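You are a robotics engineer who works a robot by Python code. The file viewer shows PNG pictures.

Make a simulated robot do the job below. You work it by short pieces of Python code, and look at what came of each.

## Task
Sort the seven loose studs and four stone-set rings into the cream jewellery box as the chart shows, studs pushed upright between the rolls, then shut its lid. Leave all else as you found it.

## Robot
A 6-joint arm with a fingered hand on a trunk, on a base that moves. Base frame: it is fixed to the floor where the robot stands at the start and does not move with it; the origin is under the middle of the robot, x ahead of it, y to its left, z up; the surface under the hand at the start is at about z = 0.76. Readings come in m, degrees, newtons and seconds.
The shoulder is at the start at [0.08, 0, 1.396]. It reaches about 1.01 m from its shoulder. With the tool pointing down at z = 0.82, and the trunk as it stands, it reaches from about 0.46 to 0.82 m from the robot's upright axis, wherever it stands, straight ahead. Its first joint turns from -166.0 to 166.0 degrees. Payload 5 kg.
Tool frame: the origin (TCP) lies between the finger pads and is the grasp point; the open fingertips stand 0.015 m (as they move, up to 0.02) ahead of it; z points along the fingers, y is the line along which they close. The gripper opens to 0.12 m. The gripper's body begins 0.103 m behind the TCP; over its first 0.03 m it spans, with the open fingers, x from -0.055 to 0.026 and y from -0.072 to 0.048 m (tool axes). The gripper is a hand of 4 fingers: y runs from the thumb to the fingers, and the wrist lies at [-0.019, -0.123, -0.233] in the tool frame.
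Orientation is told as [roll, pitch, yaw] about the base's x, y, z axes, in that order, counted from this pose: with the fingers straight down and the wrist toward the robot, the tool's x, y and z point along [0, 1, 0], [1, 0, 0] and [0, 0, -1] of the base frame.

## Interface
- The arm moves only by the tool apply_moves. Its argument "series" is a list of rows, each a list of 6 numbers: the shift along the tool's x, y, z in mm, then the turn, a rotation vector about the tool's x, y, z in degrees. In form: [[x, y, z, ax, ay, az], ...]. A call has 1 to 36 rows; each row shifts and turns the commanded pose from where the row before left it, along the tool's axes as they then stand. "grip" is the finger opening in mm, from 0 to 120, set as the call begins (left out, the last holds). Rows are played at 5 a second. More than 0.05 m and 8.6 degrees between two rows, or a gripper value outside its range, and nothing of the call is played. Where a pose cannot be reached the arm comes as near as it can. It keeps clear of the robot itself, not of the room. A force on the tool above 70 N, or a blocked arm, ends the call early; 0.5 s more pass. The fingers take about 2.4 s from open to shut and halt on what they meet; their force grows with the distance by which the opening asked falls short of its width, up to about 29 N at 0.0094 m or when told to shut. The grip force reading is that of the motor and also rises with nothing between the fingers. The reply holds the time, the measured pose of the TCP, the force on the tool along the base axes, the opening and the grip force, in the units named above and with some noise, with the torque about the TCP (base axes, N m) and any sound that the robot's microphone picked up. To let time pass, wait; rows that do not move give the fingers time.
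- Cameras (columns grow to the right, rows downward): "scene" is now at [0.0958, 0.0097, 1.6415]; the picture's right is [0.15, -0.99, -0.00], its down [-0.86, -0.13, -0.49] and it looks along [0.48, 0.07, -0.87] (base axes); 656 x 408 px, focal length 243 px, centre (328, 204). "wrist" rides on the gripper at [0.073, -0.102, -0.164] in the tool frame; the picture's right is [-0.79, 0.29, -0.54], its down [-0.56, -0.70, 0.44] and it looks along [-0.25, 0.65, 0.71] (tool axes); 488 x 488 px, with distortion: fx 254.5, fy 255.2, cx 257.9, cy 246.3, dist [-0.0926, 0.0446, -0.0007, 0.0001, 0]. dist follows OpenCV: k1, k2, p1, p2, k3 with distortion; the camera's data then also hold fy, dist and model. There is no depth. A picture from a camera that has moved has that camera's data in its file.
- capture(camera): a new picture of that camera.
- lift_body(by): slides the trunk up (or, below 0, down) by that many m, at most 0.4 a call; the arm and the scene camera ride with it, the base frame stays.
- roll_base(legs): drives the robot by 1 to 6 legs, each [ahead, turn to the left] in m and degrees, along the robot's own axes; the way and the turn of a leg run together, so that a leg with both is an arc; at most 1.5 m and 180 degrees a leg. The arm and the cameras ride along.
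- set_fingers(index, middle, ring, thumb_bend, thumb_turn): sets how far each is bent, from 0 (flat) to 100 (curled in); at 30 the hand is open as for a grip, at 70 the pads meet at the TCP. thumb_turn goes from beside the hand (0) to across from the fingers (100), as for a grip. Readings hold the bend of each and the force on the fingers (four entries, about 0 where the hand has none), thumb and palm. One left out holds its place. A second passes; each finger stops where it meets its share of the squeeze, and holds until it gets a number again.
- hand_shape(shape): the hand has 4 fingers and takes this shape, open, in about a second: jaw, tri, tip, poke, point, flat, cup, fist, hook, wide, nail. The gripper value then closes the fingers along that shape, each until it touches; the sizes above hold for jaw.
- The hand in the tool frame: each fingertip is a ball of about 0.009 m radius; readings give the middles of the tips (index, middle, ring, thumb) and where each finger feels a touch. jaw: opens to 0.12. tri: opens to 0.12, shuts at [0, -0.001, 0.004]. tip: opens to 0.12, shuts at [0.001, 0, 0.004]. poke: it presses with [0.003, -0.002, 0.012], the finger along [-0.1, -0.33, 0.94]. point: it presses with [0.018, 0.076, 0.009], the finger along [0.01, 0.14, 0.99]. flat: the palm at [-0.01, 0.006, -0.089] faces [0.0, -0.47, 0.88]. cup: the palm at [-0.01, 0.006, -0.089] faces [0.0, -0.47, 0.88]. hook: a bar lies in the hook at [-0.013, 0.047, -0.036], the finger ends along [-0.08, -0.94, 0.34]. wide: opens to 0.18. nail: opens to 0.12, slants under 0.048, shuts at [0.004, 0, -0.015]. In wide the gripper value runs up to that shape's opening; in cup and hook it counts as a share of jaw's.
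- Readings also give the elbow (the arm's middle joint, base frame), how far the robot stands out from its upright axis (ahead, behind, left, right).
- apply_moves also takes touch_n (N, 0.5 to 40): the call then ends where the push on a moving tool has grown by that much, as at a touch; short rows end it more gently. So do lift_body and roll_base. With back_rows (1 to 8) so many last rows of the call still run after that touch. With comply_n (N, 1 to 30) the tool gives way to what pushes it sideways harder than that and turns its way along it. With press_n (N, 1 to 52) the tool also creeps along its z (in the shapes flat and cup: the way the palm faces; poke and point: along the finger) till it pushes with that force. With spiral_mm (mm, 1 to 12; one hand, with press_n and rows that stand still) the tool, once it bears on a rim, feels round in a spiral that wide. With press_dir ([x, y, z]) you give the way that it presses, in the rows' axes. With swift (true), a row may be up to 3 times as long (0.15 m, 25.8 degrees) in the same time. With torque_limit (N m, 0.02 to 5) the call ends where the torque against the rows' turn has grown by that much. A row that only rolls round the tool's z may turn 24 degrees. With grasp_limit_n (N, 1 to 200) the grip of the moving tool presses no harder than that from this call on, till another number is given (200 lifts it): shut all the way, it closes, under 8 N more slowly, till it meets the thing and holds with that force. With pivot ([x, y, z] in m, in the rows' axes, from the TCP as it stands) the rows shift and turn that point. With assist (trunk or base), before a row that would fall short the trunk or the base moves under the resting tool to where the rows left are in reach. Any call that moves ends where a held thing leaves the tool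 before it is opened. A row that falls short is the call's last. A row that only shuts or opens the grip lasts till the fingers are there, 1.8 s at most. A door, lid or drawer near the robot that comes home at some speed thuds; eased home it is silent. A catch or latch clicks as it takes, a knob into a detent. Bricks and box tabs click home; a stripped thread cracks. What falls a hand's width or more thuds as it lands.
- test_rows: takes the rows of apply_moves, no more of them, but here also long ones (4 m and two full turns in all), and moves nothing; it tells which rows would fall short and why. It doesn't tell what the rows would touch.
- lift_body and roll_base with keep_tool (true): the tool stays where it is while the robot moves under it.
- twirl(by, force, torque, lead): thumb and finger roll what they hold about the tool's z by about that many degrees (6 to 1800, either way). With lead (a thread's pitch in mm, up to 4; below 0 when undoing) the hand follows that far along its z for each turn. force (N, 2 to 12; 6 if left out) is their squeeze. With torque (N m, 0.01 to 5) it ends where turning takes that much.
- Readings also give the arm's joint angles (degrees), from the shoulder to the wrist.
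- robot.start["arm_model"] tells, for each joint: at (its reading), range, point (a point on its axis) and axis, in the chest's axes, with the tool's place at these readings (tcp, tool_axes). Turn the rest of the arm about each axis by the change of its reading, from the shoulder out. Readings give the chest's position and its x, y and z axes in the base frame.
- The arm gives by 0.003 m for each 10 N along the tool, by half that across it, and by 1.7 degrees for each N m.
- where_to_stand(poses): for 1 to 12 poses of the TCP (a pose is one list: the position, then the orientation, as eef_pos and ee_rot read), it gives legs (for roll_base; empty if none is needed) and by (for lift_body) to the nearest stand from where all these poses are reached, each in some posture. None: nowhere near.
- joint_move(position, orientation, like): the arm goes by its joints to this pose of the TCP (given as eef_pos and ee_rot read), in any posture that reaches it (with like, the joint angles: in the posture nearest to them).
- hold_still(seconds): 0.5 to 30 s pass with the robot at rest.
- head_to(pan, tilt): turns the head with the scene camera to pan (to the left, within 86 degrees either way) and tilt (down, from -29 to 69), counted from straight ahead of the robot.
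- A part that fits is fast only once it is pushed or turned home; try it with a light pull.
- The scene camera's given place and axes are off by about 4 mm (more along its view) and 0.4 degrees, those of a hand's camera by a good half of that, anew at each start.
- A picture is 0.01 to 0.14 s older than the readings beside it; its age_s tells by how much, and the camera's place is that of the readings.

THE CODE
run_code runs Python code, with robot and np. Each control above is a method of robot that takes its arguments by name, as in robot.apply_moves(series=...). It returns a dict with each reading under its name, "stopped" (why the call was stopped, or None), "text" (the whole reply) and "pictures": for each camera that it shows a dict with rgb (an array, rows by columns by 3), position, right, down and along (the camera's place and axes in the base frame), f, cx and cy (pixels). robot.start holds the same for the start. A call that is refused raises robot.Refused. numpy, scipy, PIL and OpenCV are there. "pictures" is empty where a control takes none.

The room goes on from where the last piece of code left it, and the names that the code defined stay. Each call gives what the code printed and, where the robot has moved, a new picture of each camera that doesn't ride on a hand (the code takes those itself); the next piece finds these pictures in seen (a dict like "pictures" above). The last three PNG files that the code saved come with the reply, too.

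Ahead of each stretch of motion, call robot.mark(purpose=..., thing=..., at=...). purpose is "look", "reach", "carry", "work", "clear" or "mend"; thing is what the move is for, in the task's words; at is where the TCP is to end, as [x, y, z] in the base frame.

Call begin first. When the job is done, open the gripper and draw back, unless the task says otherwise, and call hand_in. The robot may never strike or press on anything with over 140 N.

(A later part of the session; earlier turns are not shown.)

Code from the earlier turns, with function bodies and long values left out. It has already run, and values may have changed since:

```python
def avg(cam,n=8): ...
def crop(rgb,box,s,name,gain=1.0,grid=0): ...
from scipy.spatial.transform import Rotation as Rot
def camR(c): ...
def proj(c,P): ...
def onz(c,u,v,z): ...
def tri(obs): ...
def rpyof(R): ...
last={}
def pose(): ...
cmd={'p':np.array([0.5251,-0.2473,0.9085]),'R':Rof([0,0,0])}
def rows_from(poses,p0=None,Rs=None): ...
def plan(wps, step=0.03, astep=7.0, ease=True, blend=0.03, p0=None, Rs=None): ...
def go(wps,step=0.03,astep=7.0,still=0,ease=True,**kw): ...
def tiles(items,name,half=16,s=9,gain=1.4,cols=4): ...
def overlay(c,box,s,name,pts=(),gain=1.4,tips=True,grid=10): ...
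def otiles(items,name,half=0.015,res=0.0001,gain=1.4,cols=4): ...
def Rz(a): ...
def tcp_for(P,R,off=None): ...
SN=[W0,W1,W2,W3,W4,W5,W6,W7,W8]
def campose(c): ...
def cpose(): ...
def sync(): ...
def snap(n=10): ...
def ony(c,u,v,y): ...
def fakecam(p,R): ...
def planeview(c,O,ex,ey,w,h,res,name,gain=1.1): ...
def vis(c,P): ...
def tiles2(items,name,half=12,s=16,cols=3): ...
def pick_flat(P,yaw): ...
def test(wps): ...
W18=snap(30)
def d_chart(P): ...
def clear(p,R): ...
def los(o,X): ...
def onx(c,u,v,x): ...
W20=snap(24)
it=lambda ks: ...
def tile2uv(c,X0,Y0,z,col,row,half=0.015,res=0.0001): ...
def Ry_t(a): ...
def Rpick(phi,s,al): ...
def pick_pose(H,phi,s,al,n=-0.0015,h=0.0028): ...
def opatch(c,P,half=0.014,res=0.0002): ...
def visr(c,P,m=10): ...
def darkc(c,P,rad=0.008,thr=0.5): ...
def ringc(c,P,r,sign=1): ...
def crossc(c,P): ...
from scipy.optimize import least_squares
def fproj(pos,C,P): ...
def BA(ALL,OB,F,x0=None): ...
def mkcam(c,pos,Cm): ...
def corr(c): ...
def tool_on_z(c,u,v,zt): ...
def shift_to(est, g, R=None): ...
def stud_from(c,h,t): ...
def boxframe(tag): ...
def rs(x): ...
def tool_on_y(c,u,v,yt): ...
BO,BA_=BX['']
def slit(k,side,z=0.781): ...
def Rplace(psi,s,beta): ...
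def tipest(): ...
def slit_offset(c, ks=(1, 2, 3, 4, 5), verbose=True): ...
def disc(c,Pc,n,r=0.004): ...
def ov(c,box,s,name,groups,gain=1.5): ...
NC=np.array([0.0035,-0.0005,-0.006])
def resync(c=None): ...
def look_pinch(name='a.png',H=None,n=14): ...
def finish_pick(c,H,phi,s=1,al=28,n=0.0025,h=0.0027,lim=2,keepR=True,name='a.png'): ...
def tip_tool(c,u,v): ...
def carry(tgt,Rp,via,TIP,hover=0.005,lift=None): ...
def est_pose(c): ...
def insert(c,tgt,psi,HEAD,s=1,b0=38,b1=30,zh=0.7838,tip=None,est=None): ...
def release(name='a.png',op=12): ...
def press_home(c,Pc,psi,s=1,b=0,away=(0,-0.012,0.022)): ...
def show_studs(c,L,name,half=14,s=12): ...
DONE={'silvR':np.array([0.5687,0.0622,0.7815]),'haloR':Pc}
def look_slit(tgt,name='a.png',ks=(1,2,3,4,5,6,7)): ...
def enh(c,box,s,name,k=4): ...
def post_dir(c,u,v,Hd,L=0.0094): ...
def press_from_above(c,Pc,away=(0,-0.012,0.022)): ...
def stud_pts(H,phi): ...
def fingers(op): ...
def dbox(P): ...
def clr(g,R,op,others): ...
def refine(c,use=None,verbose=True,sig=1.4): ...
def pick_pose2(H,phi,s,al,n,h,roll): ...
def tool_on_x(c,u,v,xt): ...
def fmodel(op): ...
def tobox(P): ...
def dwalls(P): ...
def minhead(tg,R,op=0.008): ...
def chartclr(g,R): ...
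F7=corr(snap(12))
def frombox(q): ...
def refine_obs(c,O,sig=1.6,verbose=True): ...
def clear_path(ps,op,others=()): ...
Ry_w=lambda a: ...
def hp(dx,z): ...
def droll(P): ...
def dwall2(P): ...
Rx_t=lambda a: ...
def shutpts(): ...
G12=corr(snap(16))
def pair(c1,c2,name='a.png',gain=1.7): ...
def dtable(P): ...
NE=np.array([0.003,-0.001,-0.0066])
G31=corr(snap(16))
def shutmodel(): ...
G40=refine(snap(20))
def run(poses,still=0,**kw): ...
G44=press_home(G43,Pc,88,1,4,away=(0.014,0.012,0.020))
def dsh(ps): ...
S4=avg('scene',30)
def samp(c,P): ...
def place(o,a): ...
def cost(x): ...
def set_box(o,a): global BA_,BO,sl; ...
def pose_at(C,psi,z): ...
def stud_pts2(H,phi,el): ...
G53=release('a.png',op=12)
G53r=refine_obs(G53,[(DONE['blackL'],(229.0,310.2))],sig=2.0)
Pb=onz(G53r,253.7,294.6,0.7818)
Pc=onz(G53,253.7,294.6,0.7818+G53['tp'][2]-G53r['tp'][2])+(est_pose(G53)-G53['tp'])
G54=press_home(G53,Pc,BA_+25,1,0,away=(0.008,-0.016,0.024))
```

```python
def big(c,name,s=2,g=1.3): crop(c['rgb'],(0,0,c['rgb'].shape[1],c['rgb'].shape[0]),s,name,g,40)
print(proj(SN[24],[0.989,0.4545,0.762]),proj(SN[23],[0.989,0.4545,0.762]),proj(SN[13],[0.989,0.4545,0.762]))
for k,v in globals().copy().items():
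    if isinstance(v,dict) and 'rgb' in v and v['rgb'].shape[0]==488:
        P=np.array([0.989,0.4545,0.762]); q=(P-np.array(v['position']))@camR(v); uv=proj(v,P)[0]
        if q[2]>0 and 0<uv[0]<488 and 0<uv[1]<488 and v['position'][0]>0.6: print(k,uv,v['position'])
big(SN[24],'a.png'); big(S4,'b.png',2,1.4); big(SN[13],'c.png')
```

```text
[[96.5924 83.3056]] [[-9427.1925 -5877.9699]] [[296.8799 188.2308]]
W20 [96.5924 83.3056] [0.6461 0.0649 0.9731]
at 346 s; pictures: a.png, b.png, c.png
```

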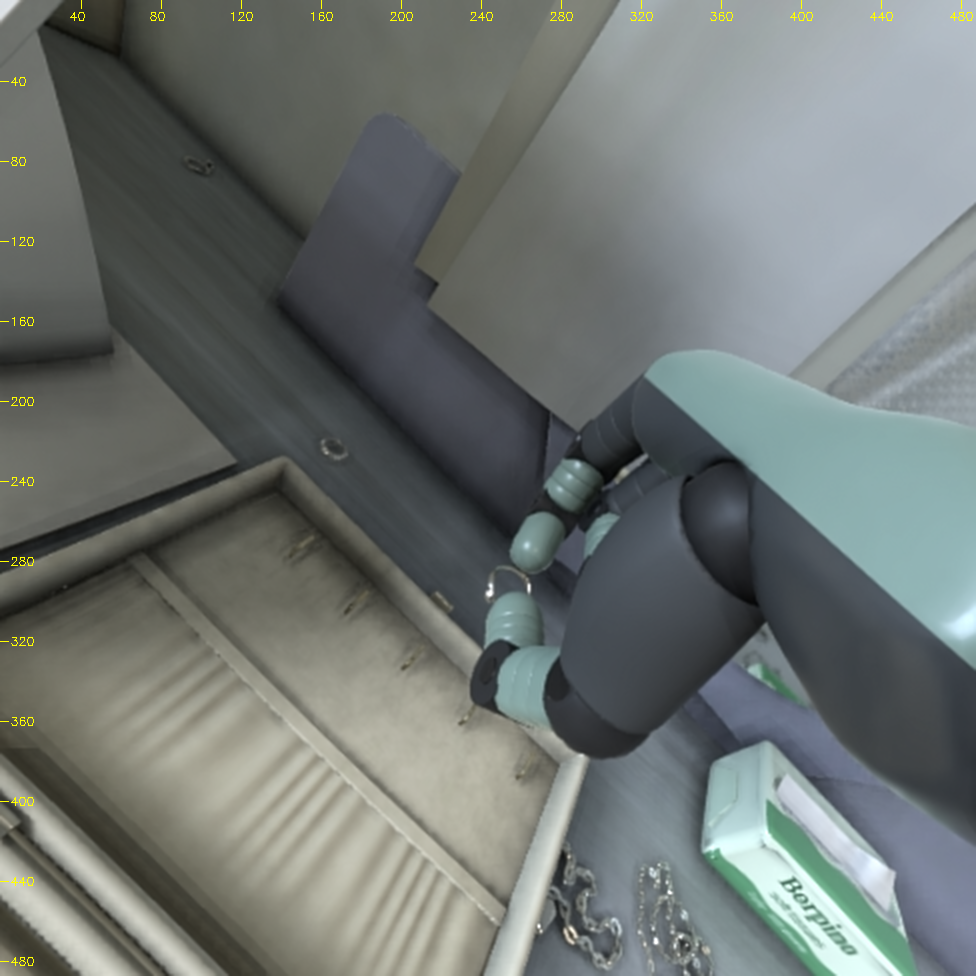

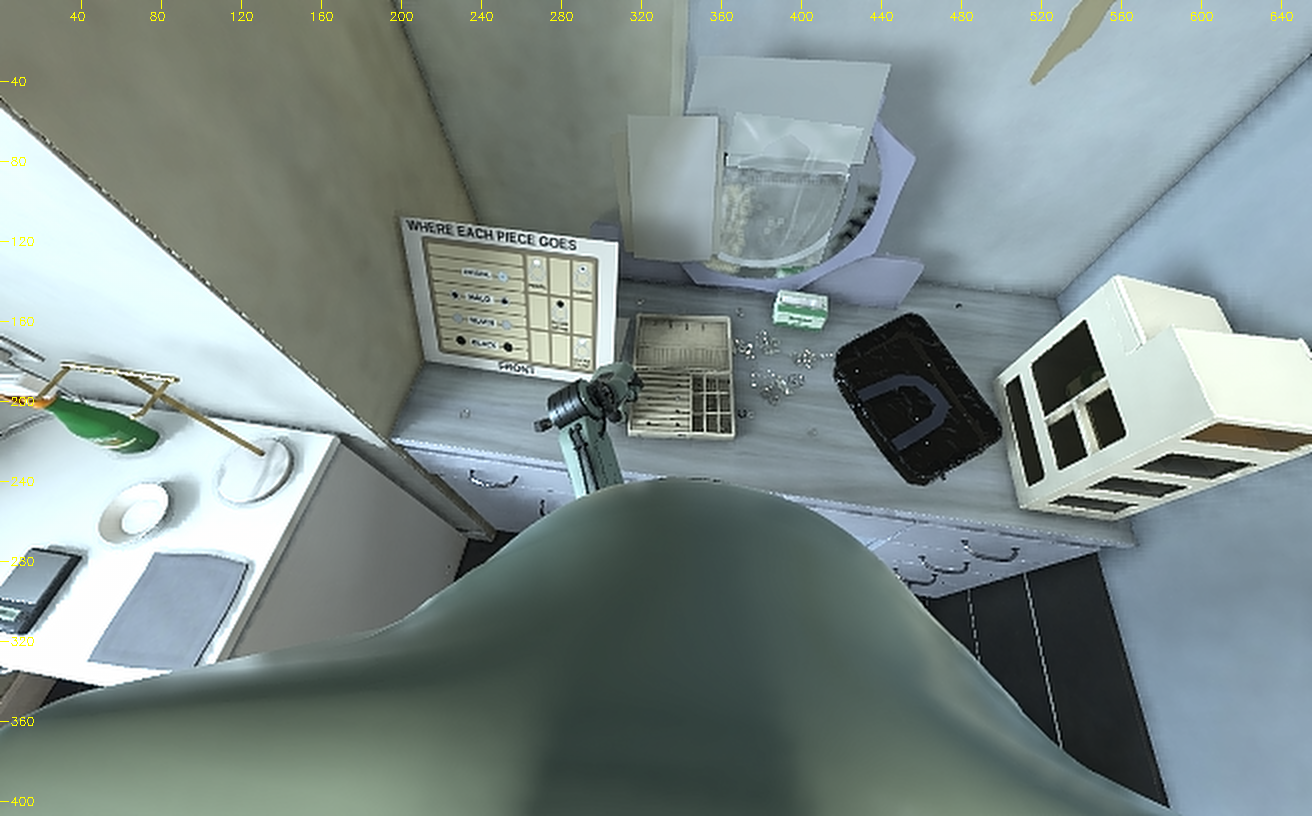

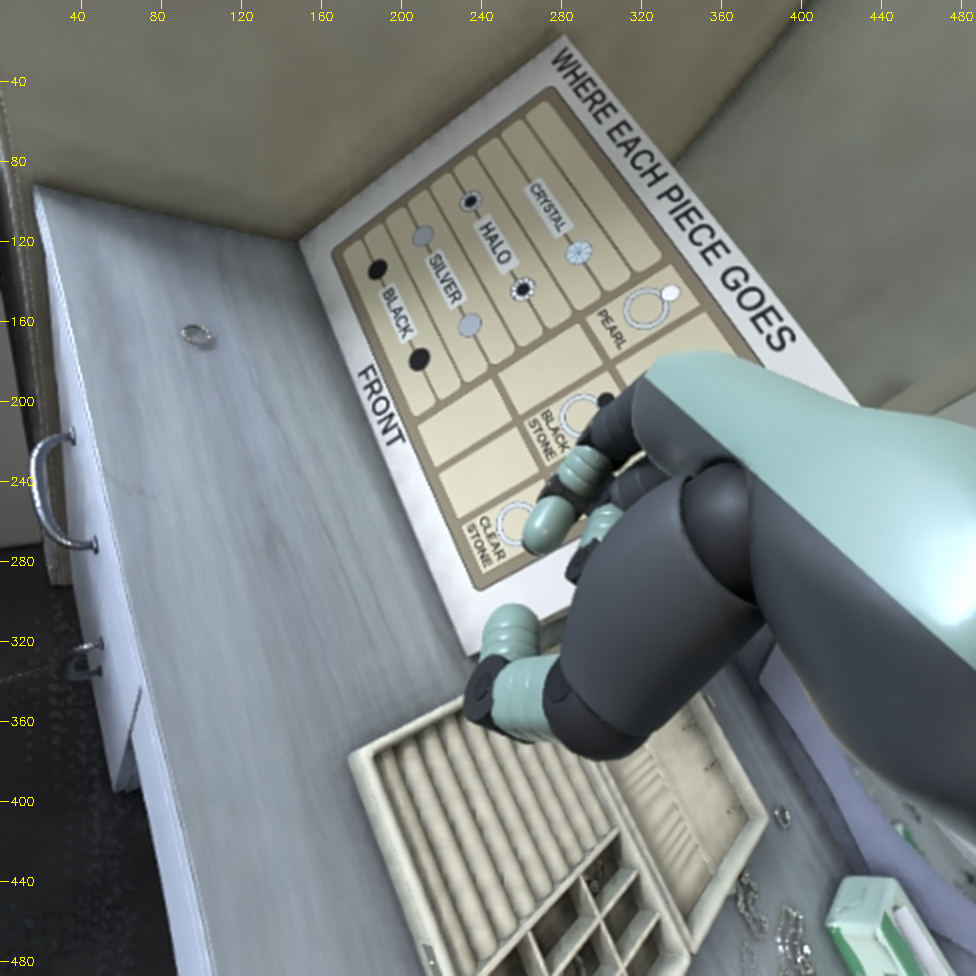

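```python
print(onz(S4,479.3,152.5,0.762),proj(S4,[0.838,-0.34,0.762]),onz(corr(W20),166.5,224,0.762),onz(corr(W20),98,83,0.762))
items=[(W20,99,83,'behind chart'),(W20,167,224,'by lid')]
Pd=onz(S4,479.3,152.5,0.762)
for k,v in globals().copy().items():
    if isinstance(v,dict) and 'rgb' in v and v['rgb'].shape[0]==488 and k[0]=='W' and 'tp' in v:
        if visr(v,Pd,8): print(k,proj(v,Pd),np.linalg.norm(Pd-v['position']))
tiles2(items,'a.png',half=13,s=20,cols=2)
crop(S4['rgb'],(440,130,510,180),14,'b.png',1.6,10)
big(W18,'c.png')
```

```text
[ 0.9646 -0.5816  0.762 ] [[428.5117 167.642 ]] [0.8694 0.1651 0.762 ] [0.9887 0.4536 0.762 ]
W18 [[279.4973 218.4921]] 0.5083253228684125
at 346 s; pictures: a.png, b.png, c.png
```

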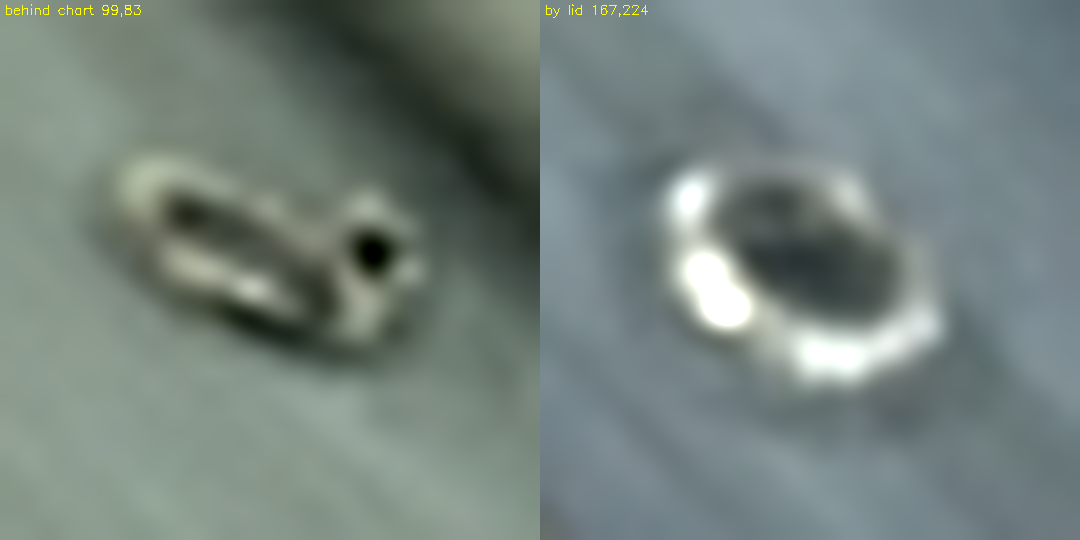

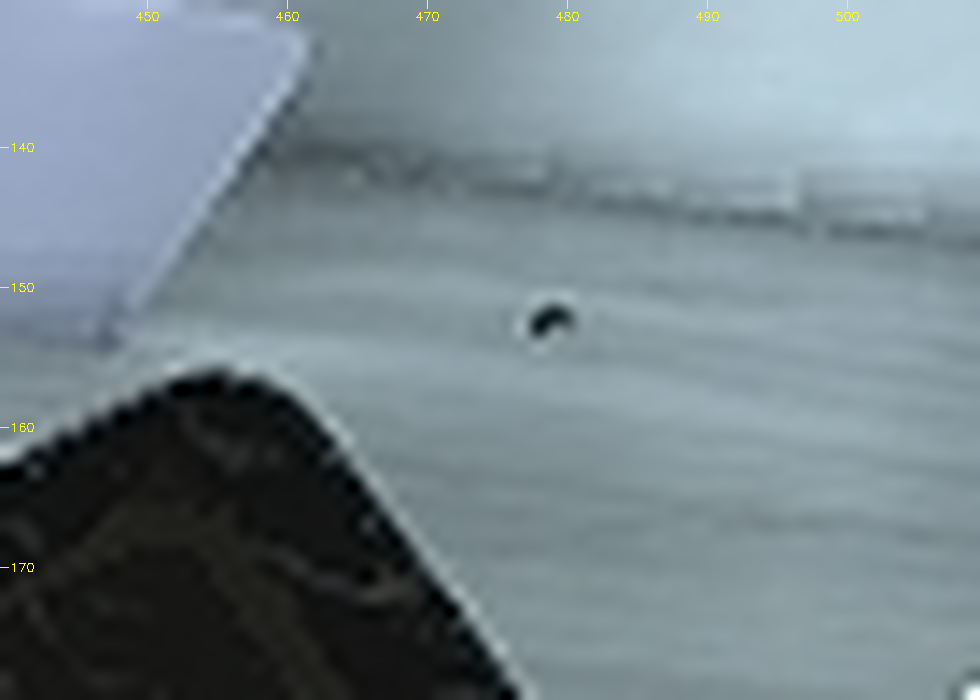

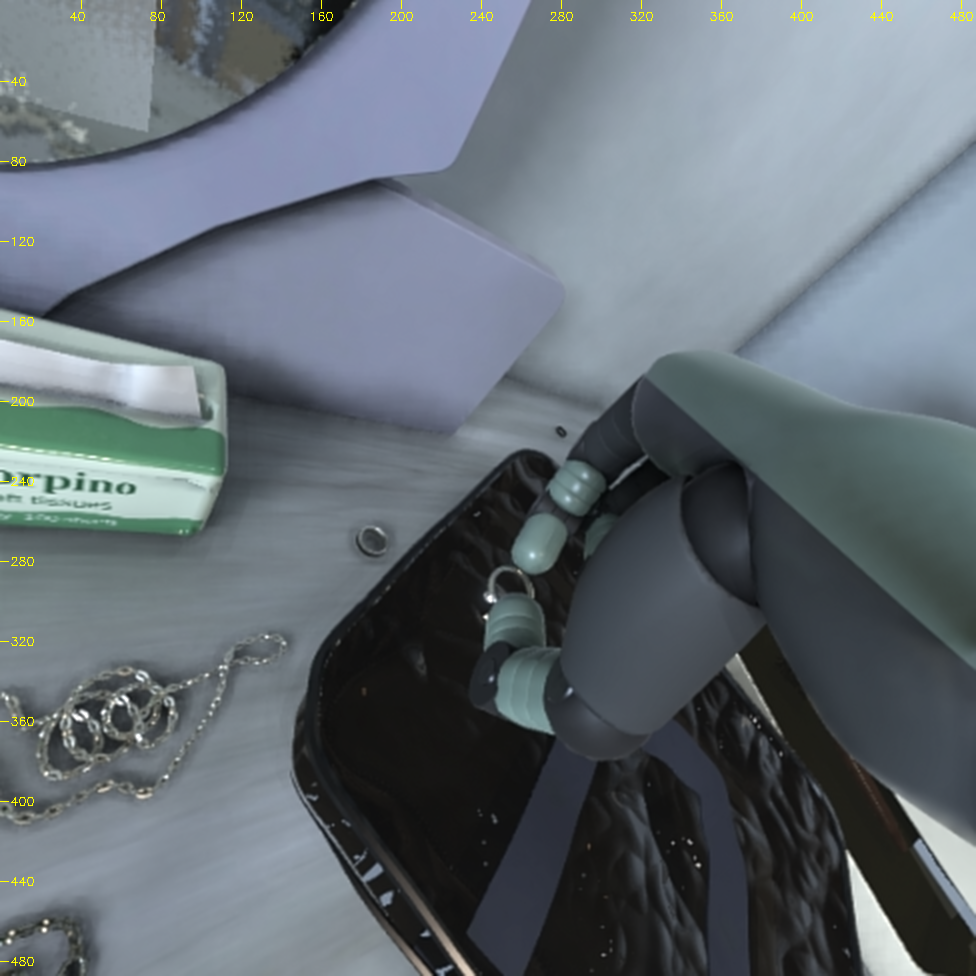

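```python
big(G40,'a.png',2,1.6); big(G44,'b.png',2,1.6); big(SN[14],'c.png',2,1.5)
print(robot.where_to_stand(poses=[[0.989,0.4545,0.755,0,0,0]]))
print(robot.where_to_stand(poses=[[0.989,0.4545,0.755,0,0,45]]))
print(last['text'])
```

```text
{'stopped': None, 'text': 'legs: [[0.0, -11.3], [0.3824, 0.0], [0.0, 26.3]]\nby: -0.4', 'legs': [[0.0, -11.3], [0.3824, 0.0], [0.0, 26.3]], 'by': -0.4, 'pictures': {}}
{'stopped': None, 'text': 'legs: [[0.0, -11.3], [0.3824, 0.0], [0.0, 11.3]]\nby: -0.4', 'legs': [[0.0, -11.3], [0.3824, 0.0], [0.0, 11.3]], 'by': -0.4, 'pictures': {}}
clock: 345.6
eef_pos: [0.5777, 0.0764, 0.8]
ee_rot: [0.0, 0.3, 31.7]
ft_force: [0.8, 0.2, -0.7]
wrist_torque: [0.03, -0.01, 0.01]
opening: 0.0
finger_force: 1.9
shape: nail
bend: [76.0, 95.0, 97.0, 52.0, 100.0]
finger forces: [0.0, 0.1, 0.1, 0.0, 0.0, 0.0]
fingertips: [[0.0065, 0.006, -0.0156], [-0.0119, -0.0044, -0.0589], [-0.0327, -0.0062, -0.0688], [0.0034, -0.0096, -0.0176]]
joint angles: [0.6, 3.6, 0.0, 99.8, 19.7, -72.2, -33.2]
elbow: [0.1424, -0.0004, 0.9948]
joints allow a turn about the tool's z of: [130.0, -110.0]
trunk travel left (down, up): [-0.675, 0.165]
robot x, y, heading: [0.0001, -0.0012, 0.1]
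stands out: [0.642, 0.296, 0.338, 0.338]
chest position: [-0.0008, -0.0004, 1.3949]
chest axes: [[1.0, 0.0, 0.0], [0.0, 1.0, 0.0], [0.0, 0.0, 1.0]]
head pan, tilt: [8.5, 60.7]
at 346 s; pictures: scene, a.png, b.png, c.png
```

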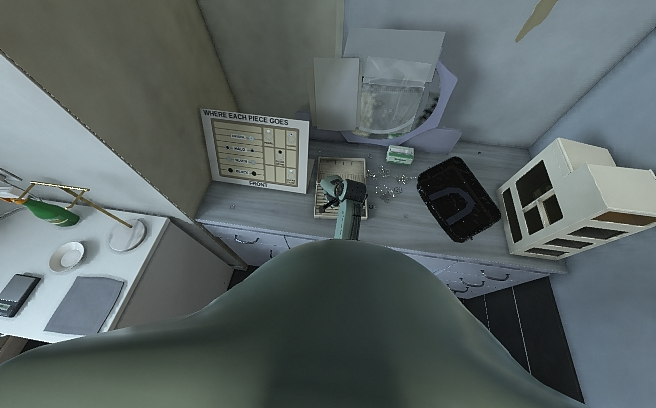

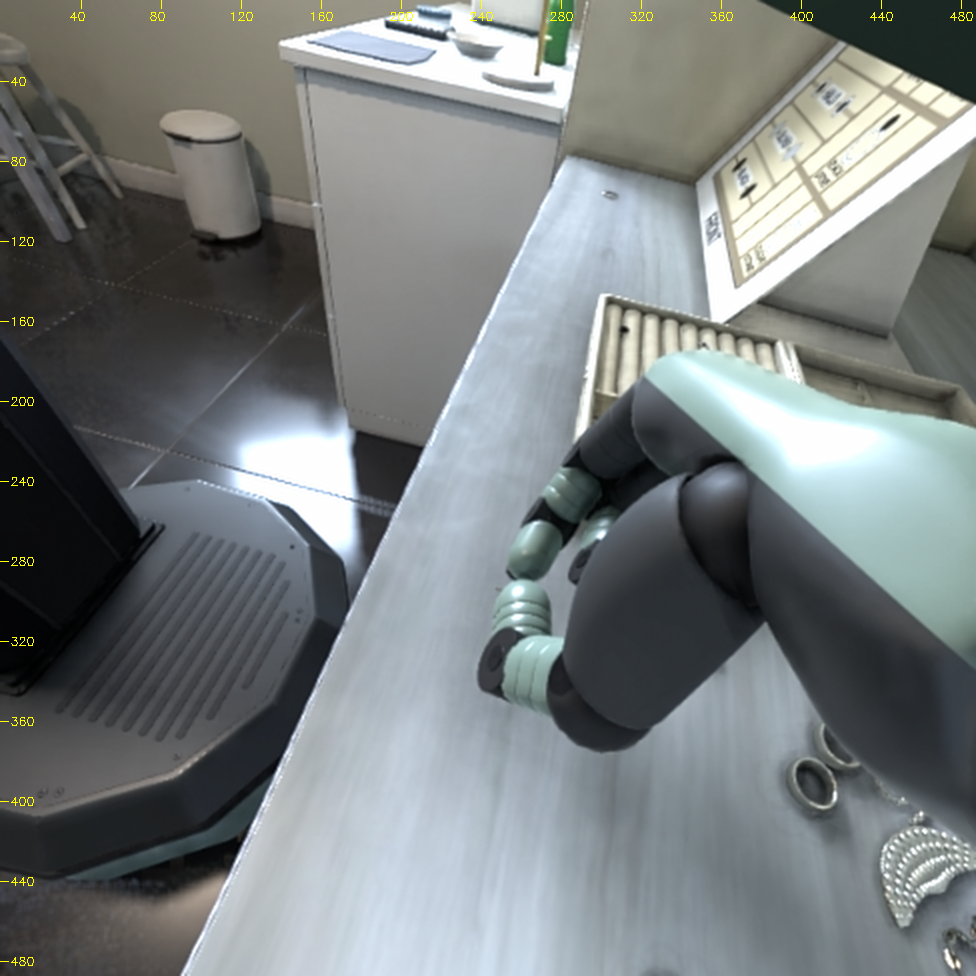

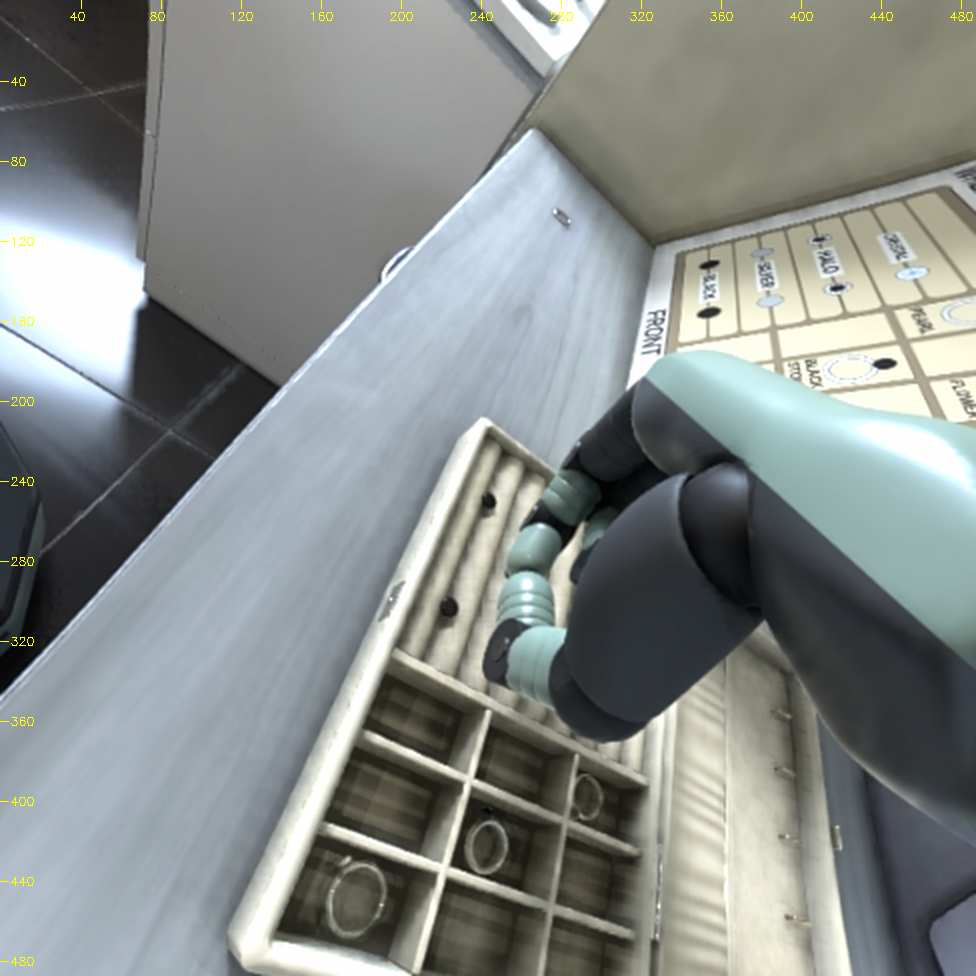

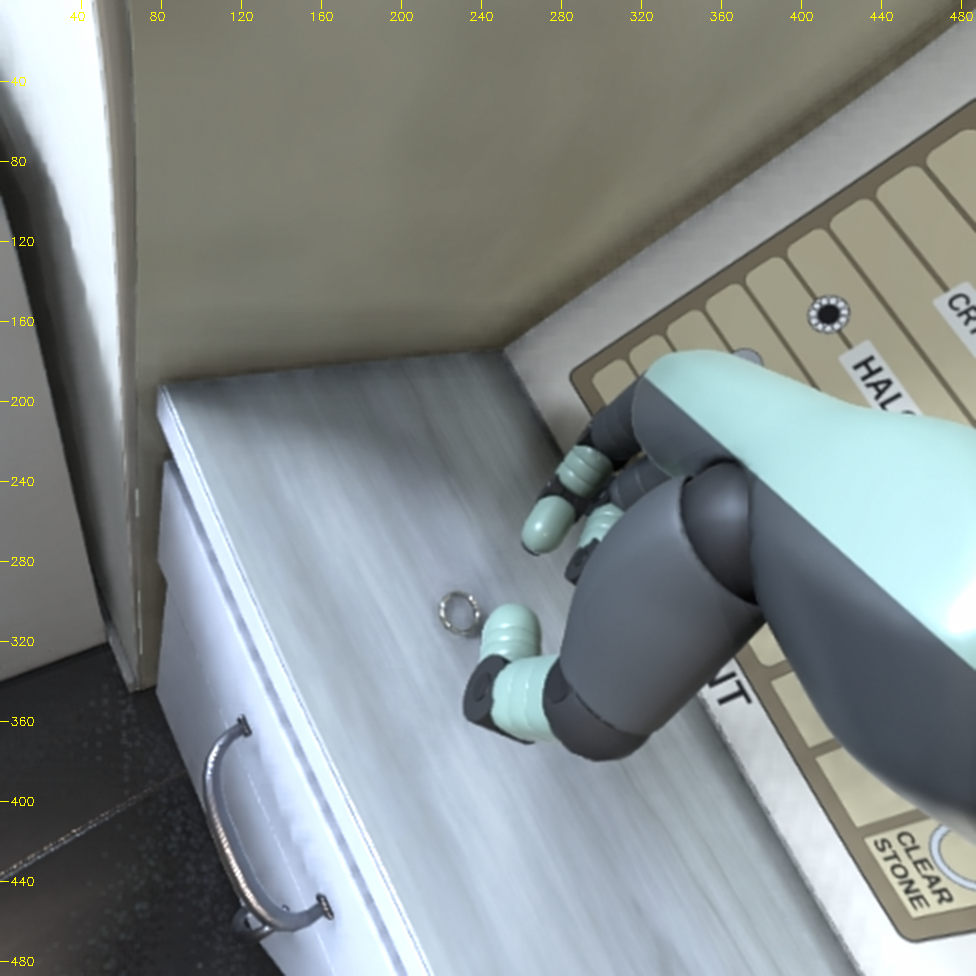

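```python
pts=[(198,480),(270,500),(322,537),(345,575),(348,610),(280,745),(165,845),(40,880),(165,525),(25,690),(310,545),(318,620),(175,780),(30,812),(255,820),(75,880)]
for z in(0.15,0.22,0.3):
    print(z,[tuple(onz(G40,u/2,v/2,z)[:2].round(2)) for u,v in pts].__repr__().replace('np.float64',''))
c13=corr(SN[13])
print('pedestal',[onx(c13,u/2,v/2,0.46).round(3) for u,v in((115,790),(135,788),(140,690),(133,735),(165,860))],onz(c13,115/2,790/2,0.0))
print('right',[onx(S4,u/2,v/2,0.46).round(3) for u,v in((875,547),(915,520),(935,597),(1098,552))])
big(G31,'a.png',2,1.2); big(G12,'b.png',2,1.4); big(F7,'c.png',2,1.8)
```

```text
0.15 [((-0.14), (0.31)), ((0.02), (0.31)), ((0.15), (0.26)), ((0.22), (0.2)), ((0.25), (0.13)), ((0.25), (-0.09)), ((0.17), (-0.24)), ((0.05), (-0.29)), ((-0.13), (0.2)), ((-0.13), (-0.12)), ((0.14), (0.24)), ((0.21), (0.1)), ((0.13), (-0.17)), ((-0.01), (-0.24)), ((0.26), (-0.19)), ((0.09), (-0.29))]
0.22 [((-0.09), (0.26)), ((0.06), (0.26)), ((0.18), (0.22)), ((0.25), (0.16)), ((0.27), (0.1)), ((0.27), (-0.11)), ((0.19), (-0.24)), ((0.09), (-0.29)), ((-0.08), (0.16)), ((-0.08), (-0.13)), ((0.17), (0.2)), ((0.24), (0.07)), ((0.16), (-0.18)), ((0.03), (-0.24)), ((0.28), (-0.19)), ((0.13), (-0.28))]
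0.3 [((-0.02), (0.21)), ((0.1), (0.21)), ((0.21), (0.17)), ((0.27), (0.12)), ((0.3), (0.07)), ((0.29), (-0.12)), ((0.23), (-0.24)), ((0.14), (-0.28)), ((-0.02), (0.12)), ((-0.02), (-0.14)), ((0.2), (0.15)), ((0.27), (0.04)), ((0.2), (-0.18)), ((0.08), (-0.24)), ((0.3), (-0.2)), ((0.17), (-0.28))]
pedestal [array([ 0.46 ,  0.302, -0.556]), array([0.46 , 0.239, 0.073]), array([0.46 , 0.301, 0.428]), array([0.46 , 0.29 , 0.229]), array([0.46 , 0.138, 0.297])] [0.4408 0.2542 0.    ]
right [array([ 0.46 , -0.483,  0.426]), array([ 0.46 , -0.476,  0.655]), array([ 0.46 , -0.845, -0.021]), array([ 0.46 , -0.861,  0.62 ])]
at 346 s; pictures: a.png, b.png, c.png
```

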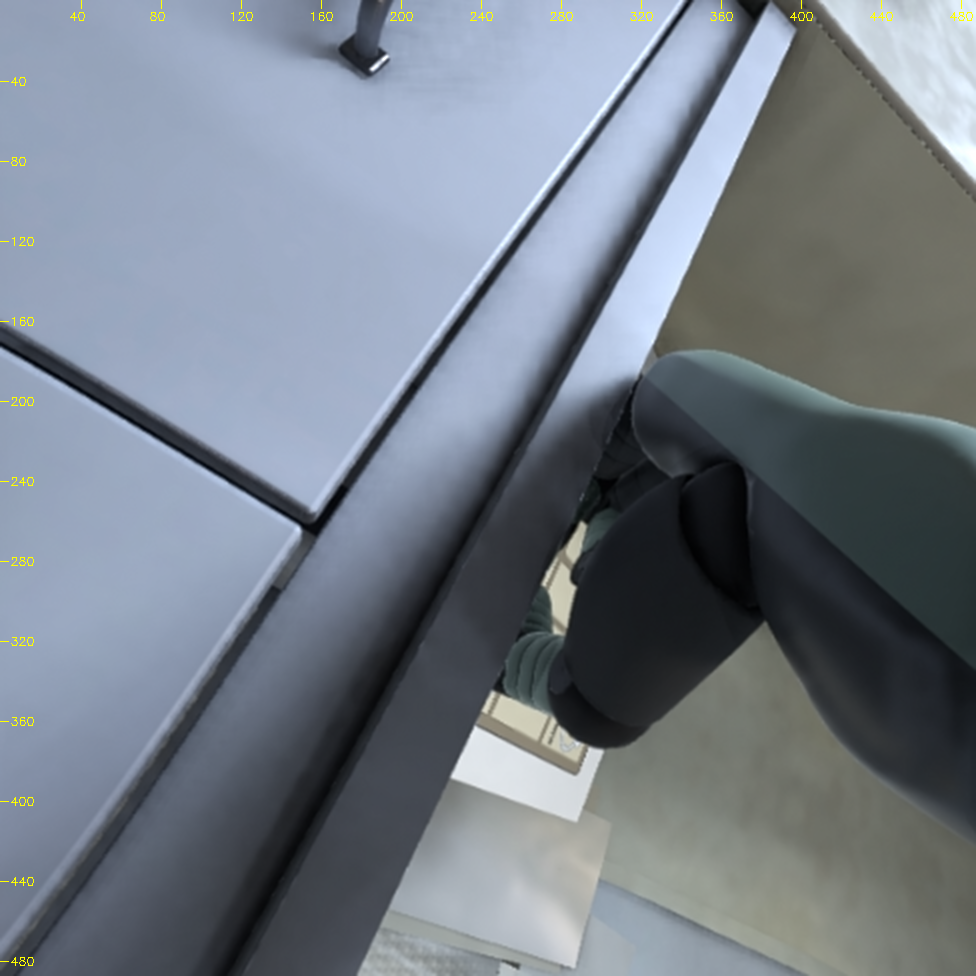

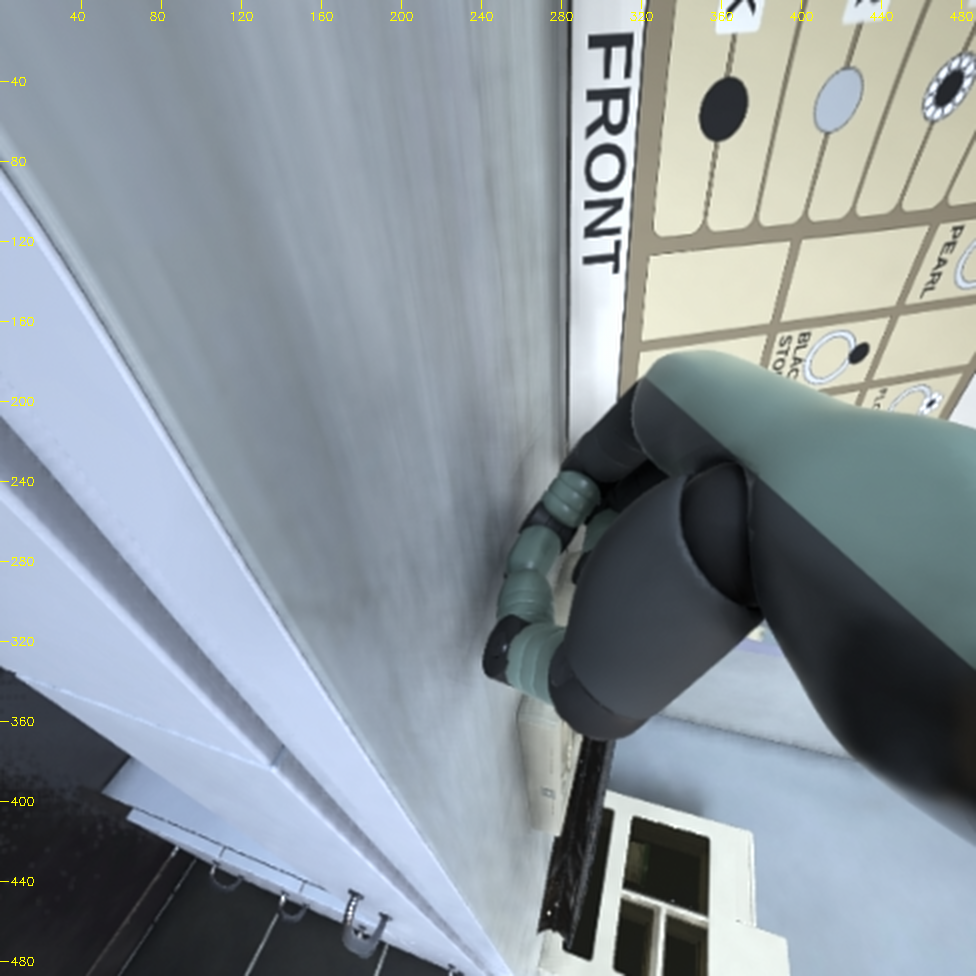

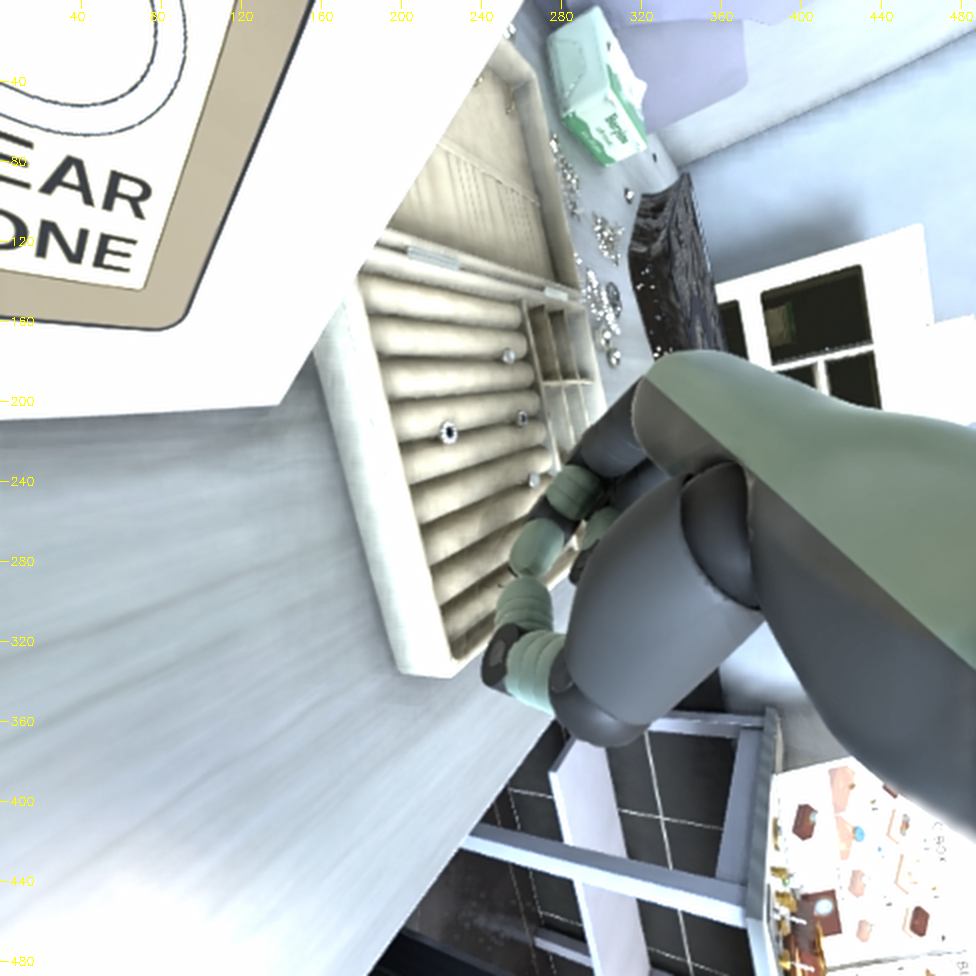

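```python
c20=corr(W20)
print('wall',[onz(c20,u/2,v/2,0.76).round(3) for u,v in((120,54),(200,135),(300,232))], 'left',onz(c20,42/2,27/2,0.76))
print('foot',[onz(c20,u/2,v/2,0.76).round(3) for u,v in((277,298),(400,420),(500,535))],[onx(c20,u/2,v/2,0.942).round(3) for u,v in((372,122),(395,113),(420,270))],onx(c20,460/2,173/2,1.0))
print('panel BL',tri([(c20,428/2,310/2),(S4,630/2,257/2)]))
print('panel side',tri([(c20,415/2,265/2),(S4,620/2,252/2)]))
print('panel top',[onx(S4,u/2,v/2,0.90).round(3) for u,v in((628,115),(718,116))],[onx(S4,u/2,v/2,0.95).round(3) for u,v in((615,135),)])
print('panel edge',[onx(c20,u/2,v/2,0.90).round(3) for u,v in((430,305),(540,135),(640,0))],[ony(c20,u/2,v/2,0.19).round(3) for u,v in((415,262),(590,0))])
print('stand',tri([(c20,112/2,352/2),(G40,892/2,335/2)]),onz(c20,112/2,352/2,0.765),ony(G40,958/2,170/2,0.265),onz(c20,238/2,463/2,0.765))
print('chart top',tri([(S4,401/2,218/2),(c13,565/2,35/2)]),onx(S4,619/2,243/2,0.786))
ov(c20,(0,0,340,260),3,'a.png',[((0,255,0),[[0.90,0.19,z] for z in np.arange(0.85,1.1,0.02)]),((255,0,0),[[1.03,y,0.76] for y in np.arange(0.3,0.61,0.02)])],1.6)
crop(S4['rgb'],(280,40,380,160),8,'b.png',1.5,10)
```

```text
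wall [array([1.037, 0.615, 0.76 ]), array([1.036, 0.512, 0.76 ]), array([1.04 , 0.379, 0.76 ])] left [0.9747 0.6021 0.76  ]
foot [array([0.941, 0.296, 0.76 ]), array([0.943, 0.165, 0.76 ]), array([0.931, 0.055, 0.76 ])] [array([0.942, 0.287, 0.9  ]), array([0.942, 0.276, 0.913]), array([0.942, 0.211, 0.854])] [1.     0.252  0.9029]
panel BL (array([0.9251, 0.19  , 0.8429]), [array([-3.9, -1.1]), array([ 0.9, -0.5])])
panel side (array([0.9215, 0.2113, 0.8589]), [array([-4.6, -1.1]), array([ 1. , -0.7])])
panel top [array([0.9  , 0.178, 1.176]), array([0.9  , 0.029, 1.187])] [array([0.95 , 0.214, 1.108])]
panel edge [array([0.9  , 0.175, 0.86 ]), array([0.9  , 0.176, 0.959]), array([0.9  , 0.171, 1.019])] [array([0.889, 0.19 , 0.876]), array([0.902, 0.19 , 1.009])]
stand (array([0.7965, 0.2547, 0.7707]), [array([2.2, 0. ]), array([-1. , -0.2])]) [0.799  0.2604 0.765 ] [0.7598 0.265  0.8978] [0.8082 0.1772 0.765 ]
chart top (array([0.7671, 0.5908, 1.0265]), [array([-0.1,  0.1]), array([0.2, 0.1])]) [0.786  0.1829 1.0051]
at 346 s; pictures: a.png, b.png
```

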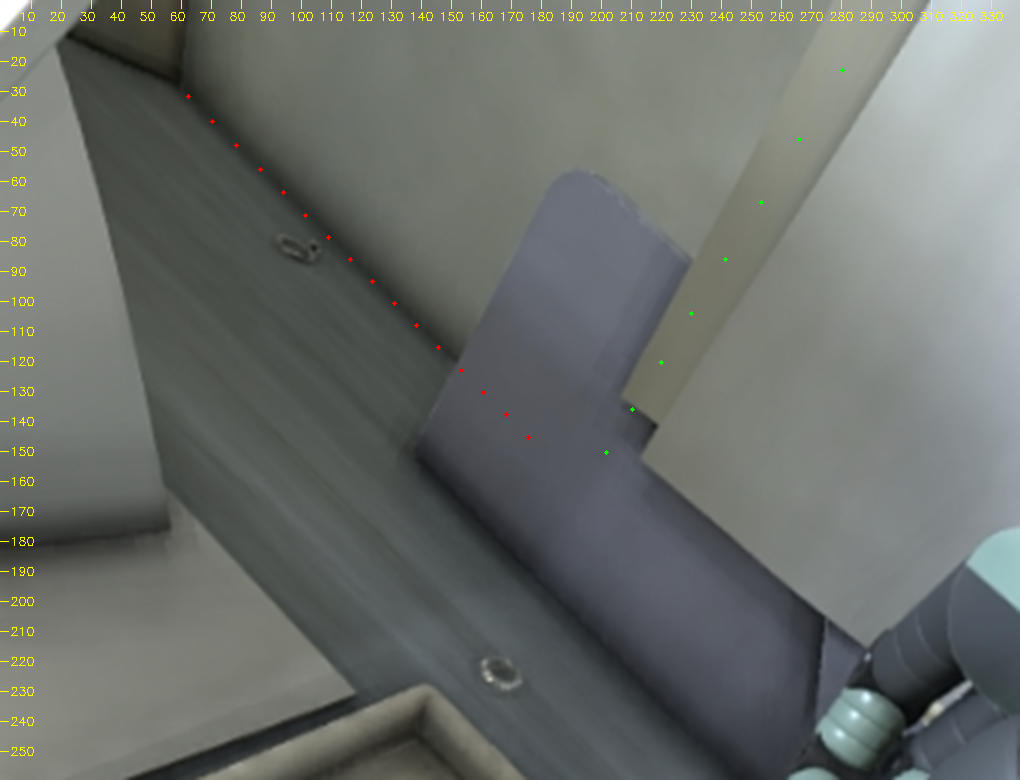

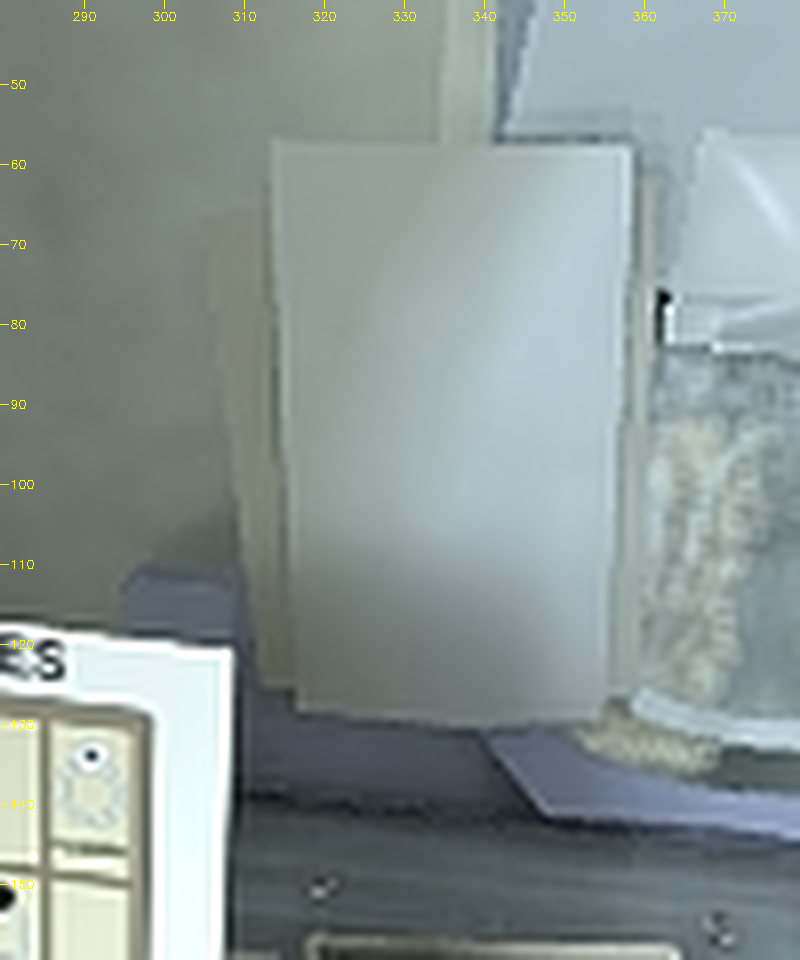

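```python
AM=robot.start['arm_model']; JA=np.array(AM['at']); JP=np.array(AM['point']); JX=np.array(AM['axis']); JR=np.array(AM['range']); IDX=[0,1,3,4,5,6]
TA0=np.array(AM['tool_axes']).T; TP0=np.array(AM['tcp'])
def fk(q):
    R=np.eye(3); t=np.zeros(3); pts=[]
    for i in range(7):
        p=R@JP[i]+t; pts.append(p)
        if i==2: continue
        a=R@JX[i]; Q=Rot.from_rotvec(a/np.linalg.norm(a)*(q[i]-JA[i]),degrees=True).as_matrix(); R=Q@R; t=Q@(t-p)+p
    return R@TP0+t,R@TA0,np.array(pts)
q=np.array(last['joint angles']); p,R,pts=fk(q); print(p+last['chest position'],last['eef_pos'],rpyof(R),pts[3]+last['chest position'],last['elbow'])
def ik(p,R,stand,q0):
    x,y,th,z=stand; B=Rz(th); pl=B.T@(p-np.array([x,y,z])); Rl=B.T@R
    def res(v):
        q=np.zeros(7); q[IDX]=v; a,Ra,_=fk(q); return np.r_[(a-pl)*1000,Rot.from_matrix(Ra@Rl.T).as_rotvec(degrees=True)*3]
    s=least_squares(res,np.clip(np.array(q0)[IDX],JR[IDX,0]+0.01,JR[IDX,1]-0.01),bounds=(JR[IDX,0],JR[IDX,1])); q=np.zeros(7); q[IDX]=s.x
    return q,np.linalg.norm(s.fun),fk(q)[2]@B.T+np.array([x,y,z])
def bx_(P,lo,hi): return np.linalg.norm(P-np.clip(P,lo,hi),axis=1)
def denv(P):
    a=np.array([0.622,0.76]); b=np.array([0.78,1.025]); q=P[:,[0,2]]-a; s=np.clip(q@(b-a)/((b-a)@(b-a)),0,1); dch=np.hypot(np.linalg.norm(q-s[:,None]*(b-a),axis=1),np.maximum(0.18-P[:,1],0))
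    return dict(chart=dch,stand=bx_(P,[0.72,0.255,0.76],[0.80,0.53,0.9]),panel=np.minimum(bx_(P,[0.91,-0.4,0.84],[0.96,0.217,1.19]),bx_(P,[0.92,-0.4,0.84],[0.96,0.11,1.4])),foot=bx_(P,[0.938,-0.5,0.76],[0.965,0.297,0.916]),wall=1.035-P[:,0],left=0.60-P[:,1])
HB=[([-0.036,0.027,-0.039],0.011),([-0.014,0.027,-0.039],0.011),([-0.044,0.025,-0.095],0.016),([-0.04,0.0,-0.12],0.02),([-0.016,0.02,-0.1],0.032),([-0.016,-0.01,-0.125],0.04),([-0.017,-0.05,-0.16],0.043),([-0.019,-0.09,-0.2],0.045),([0.073,-0.102,-0.164],0.026),([0.035,-0.1,-0.19],0.02)]
HBP=np.array([c for c,r in HB]); HBR=np.array([r for c,r in HB])
def clr(p,R,pts,op=0.025):
    Pm,Rm=fmodel(op); t=np.linspace(0,1,14)[:,None]
    arm=np.vstack([pts[1]+(pts[3]-pts[1])*t,pts[3]+(pts[5]-pts[3])*t]); ar=np.r_[np.full(14,0.06),np.linspace(0.055,0.047,14)]
    hp=p+np.vstack([Pm,HBP])@R.T; hr=np.r_[Rm,HBR]
    da,dh=denv(arm),denv(hp)
    return {k:round(float((da[k]-ar).min())*1000) for k in da},{k:round(float((dh[k]-hr).min())*1000) for k in dh}
RING=np.array([0.989,0.4545,0.762])
def ringpose(psi,b): 
    R=Rplace(psi,1,b); return np.array([RING[0],RING[1],0.762])-R@NE,R
for psi in(80,90,100):
    g,R=ringpose(psi,15)
    for x,th in((0.3,0),(0.36,0),(0.42,0),(0.36,35)):
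        out=[]
        for z in np.arange(1.56,0.95,-0.02):
            q,e,pts=ik(g,R,(x,-0.10,th,z),[-40,45,0,25,0,-60,-40])
            if e<0.5 and q[3]>18: out=(round(z,2),q.round(0),clr(g,R,pts)[0]); break
        print(psi,x,th,out)
    print('hand',clr(g,R,pts)[1])
```

```text
[0.5762 0.0763 0.7987] [0.5777, 0.0764, 0.8] [ 0.0139  0.2428 31.8095] [ 0.1434 -0.001   0.9911] [0.1424, -0.0004, 0.9948]
80 0.3 0 (np.float64(1.22), array([-39.,  59.,   0.,  28.,  18., -51., -53.]), {'chart': -45, 'stand': 62, 'panel': 34, 'foot': 36, 'wall': 56, 'left': 212})
80 0.36 0 (np.float64(1.34), array([-42.,  52.,   0.,  21.,  20., -37., -56.]), {'chart': -8, 'stand': 92, 'panel': 28, 'foot': 36, 'wall': 56, 'left': 212})
80 0.42 0 (np.float64(1.4), array([-46.,  43.,   0.,  29.,  17., -35., -50.]), {'chart': 0, 'stand': 95, 'panel': 22, 'foot': 36, 'wall': 56, 'left': 212})
80 0.36 35 (np.float64(1.36), array([ -3.,  47.,   0.,  29.,  23., -41., -60.]), {'chart': -20, 'stand': 86, 'panel': 35, 'foot': 36, 'wall': 56, 'left': 212})
hand {'chart': 113, 'stand': 39, 'panel': 110, 'foot': 39, 'wall': 1, 'left': 78}
90 0.3 0 (np.float64(1.2), array([-37.,  64.,   0.,  22.,  26., -54., -68.]), {'chart': -44, 'stand': 71, 'panel': 17, 'foot': 31, 'wall': 36, 'left': 220})
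90 0.36 0 (np.float64(1.32), array([-40.,  54.,   0.,  21.,  28., -43., -70.]), {'chart': -7, 'stand': 97, 'panel': 12, 'foot': 32, 'wall': 36, 'left': 220})
90 0.42 0 (np.float64(1.38), array([-44.,  43.,   0.,  32.,  26., -42., -65.]), {'chart': -4, 'stand': 98, 'panel': 6, 'foot': 32, 'wall': 36, 'left': 220})
90 0.36 35 (np.float64(1.34), array([ -1.,  48.,   0.,  29.,  30., -47., -73.]), {'chart': -19, 'stand': 90, 'panel': 19, 'foot': 32, 'wall': 36, 'left': 220})
hand {'chart': 127, 'stand': 55, 'panel': 104, 'foot': 34, 'wall': 6, 'left': 79}
100 0.3 0 (np.float64(1.14), array([-36.,  68.,   0.,  22.,  30., -64., -76.]), {'chart': -43, 'stand': 63, 'panel': 5, 'foot': 27, 'wall': 14, 'left': 225})
100 0.36 0 (np.float64(1.28), array([-39.,  54.,   0.,  27.,  32., -55., -79.]), {'chart': -25, 'stand': 90, 'panel': -3, 'foot': 31, 'wall': 14, 'left': 225})
100 0.42 0 (np.float64(1.36), array([-42.,  45.,   0.,  32.,  32., -49., -78.]), {'chart': -3, 'stand': 104, 'panel': -10, 'foot': 31, 'wall': 14, 'left': 225})
100 0.36 35 (np.float64(1.32), array([  0.,  53.,   0.,  24.,  35., -52., -86.]), {'chart': -8, 'stand': 100, 'panel': 5, 'foot': 31, 'wall': 14, 'left': 225})
hand {'chart': 143, 'stand': 74, 'panel': 94, 'foot': 29, 'wall': 11, 'left': 82}
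at 346 s; pictures: none, as the robot has not moved
```

```python
import inspect
print(robot.start['arm_model'])
print(JR,IDX)
S5=avg('scene',8); big(S5,'s5.png',2,1.3)
```

```text
{'at': [39.71, 9.66, 0.0, 111.13, 22.59, -90.63, -33.29], 'range': [[-164.0, 164.0], [-66.0, 124.0], [0.0, 0.0], [2.0, 147.0], [-164.0, 164.0], [-115.0, 115.0], [-172.0, 172.0]], 'point': [[0.0799, 0.0001, 0.1051], [0.0799, 0.0001, 0.0001], [0.0957, -0.013, -0.1203], [0.1619, -0.068, -0.3948], [0.249, -0.1403, -0.3723], [0.4017, -0.2672, -0.254], [0.4438, -0.2672, -0.3099]], 'axis': [[0.0001, -0.0001, -1.0], [-0.6389, -0.7693, 0.0], [0.0, 0.0, 0.0], [-0.6389, -0.7693, 0.0], [0.6608, -0.5489, 0.5119], [-0.4386, -0.8359, -0.33], [0.6017, -0.0004, -0.7987]], 'slides': [False, False, False, False, False, False, False], 'tcp': [0.5246, -0.2478, -0.487], 'tool_axes': [[0.0003, 1.0, -0.0003], [1.0, -0.0003, -0.0001], [-0.0001, -0.0003, -1.0]]}
[[-164.  164.]
 [ -66.  124.]
 [   0.    0.]
 [   2.  147.]
 [-164.  164.]
 [-115.  115.]
 [-172.  172.]] [0, 1, 3, 4, 5, 6]
at 346 s; pictures: s5.png
```

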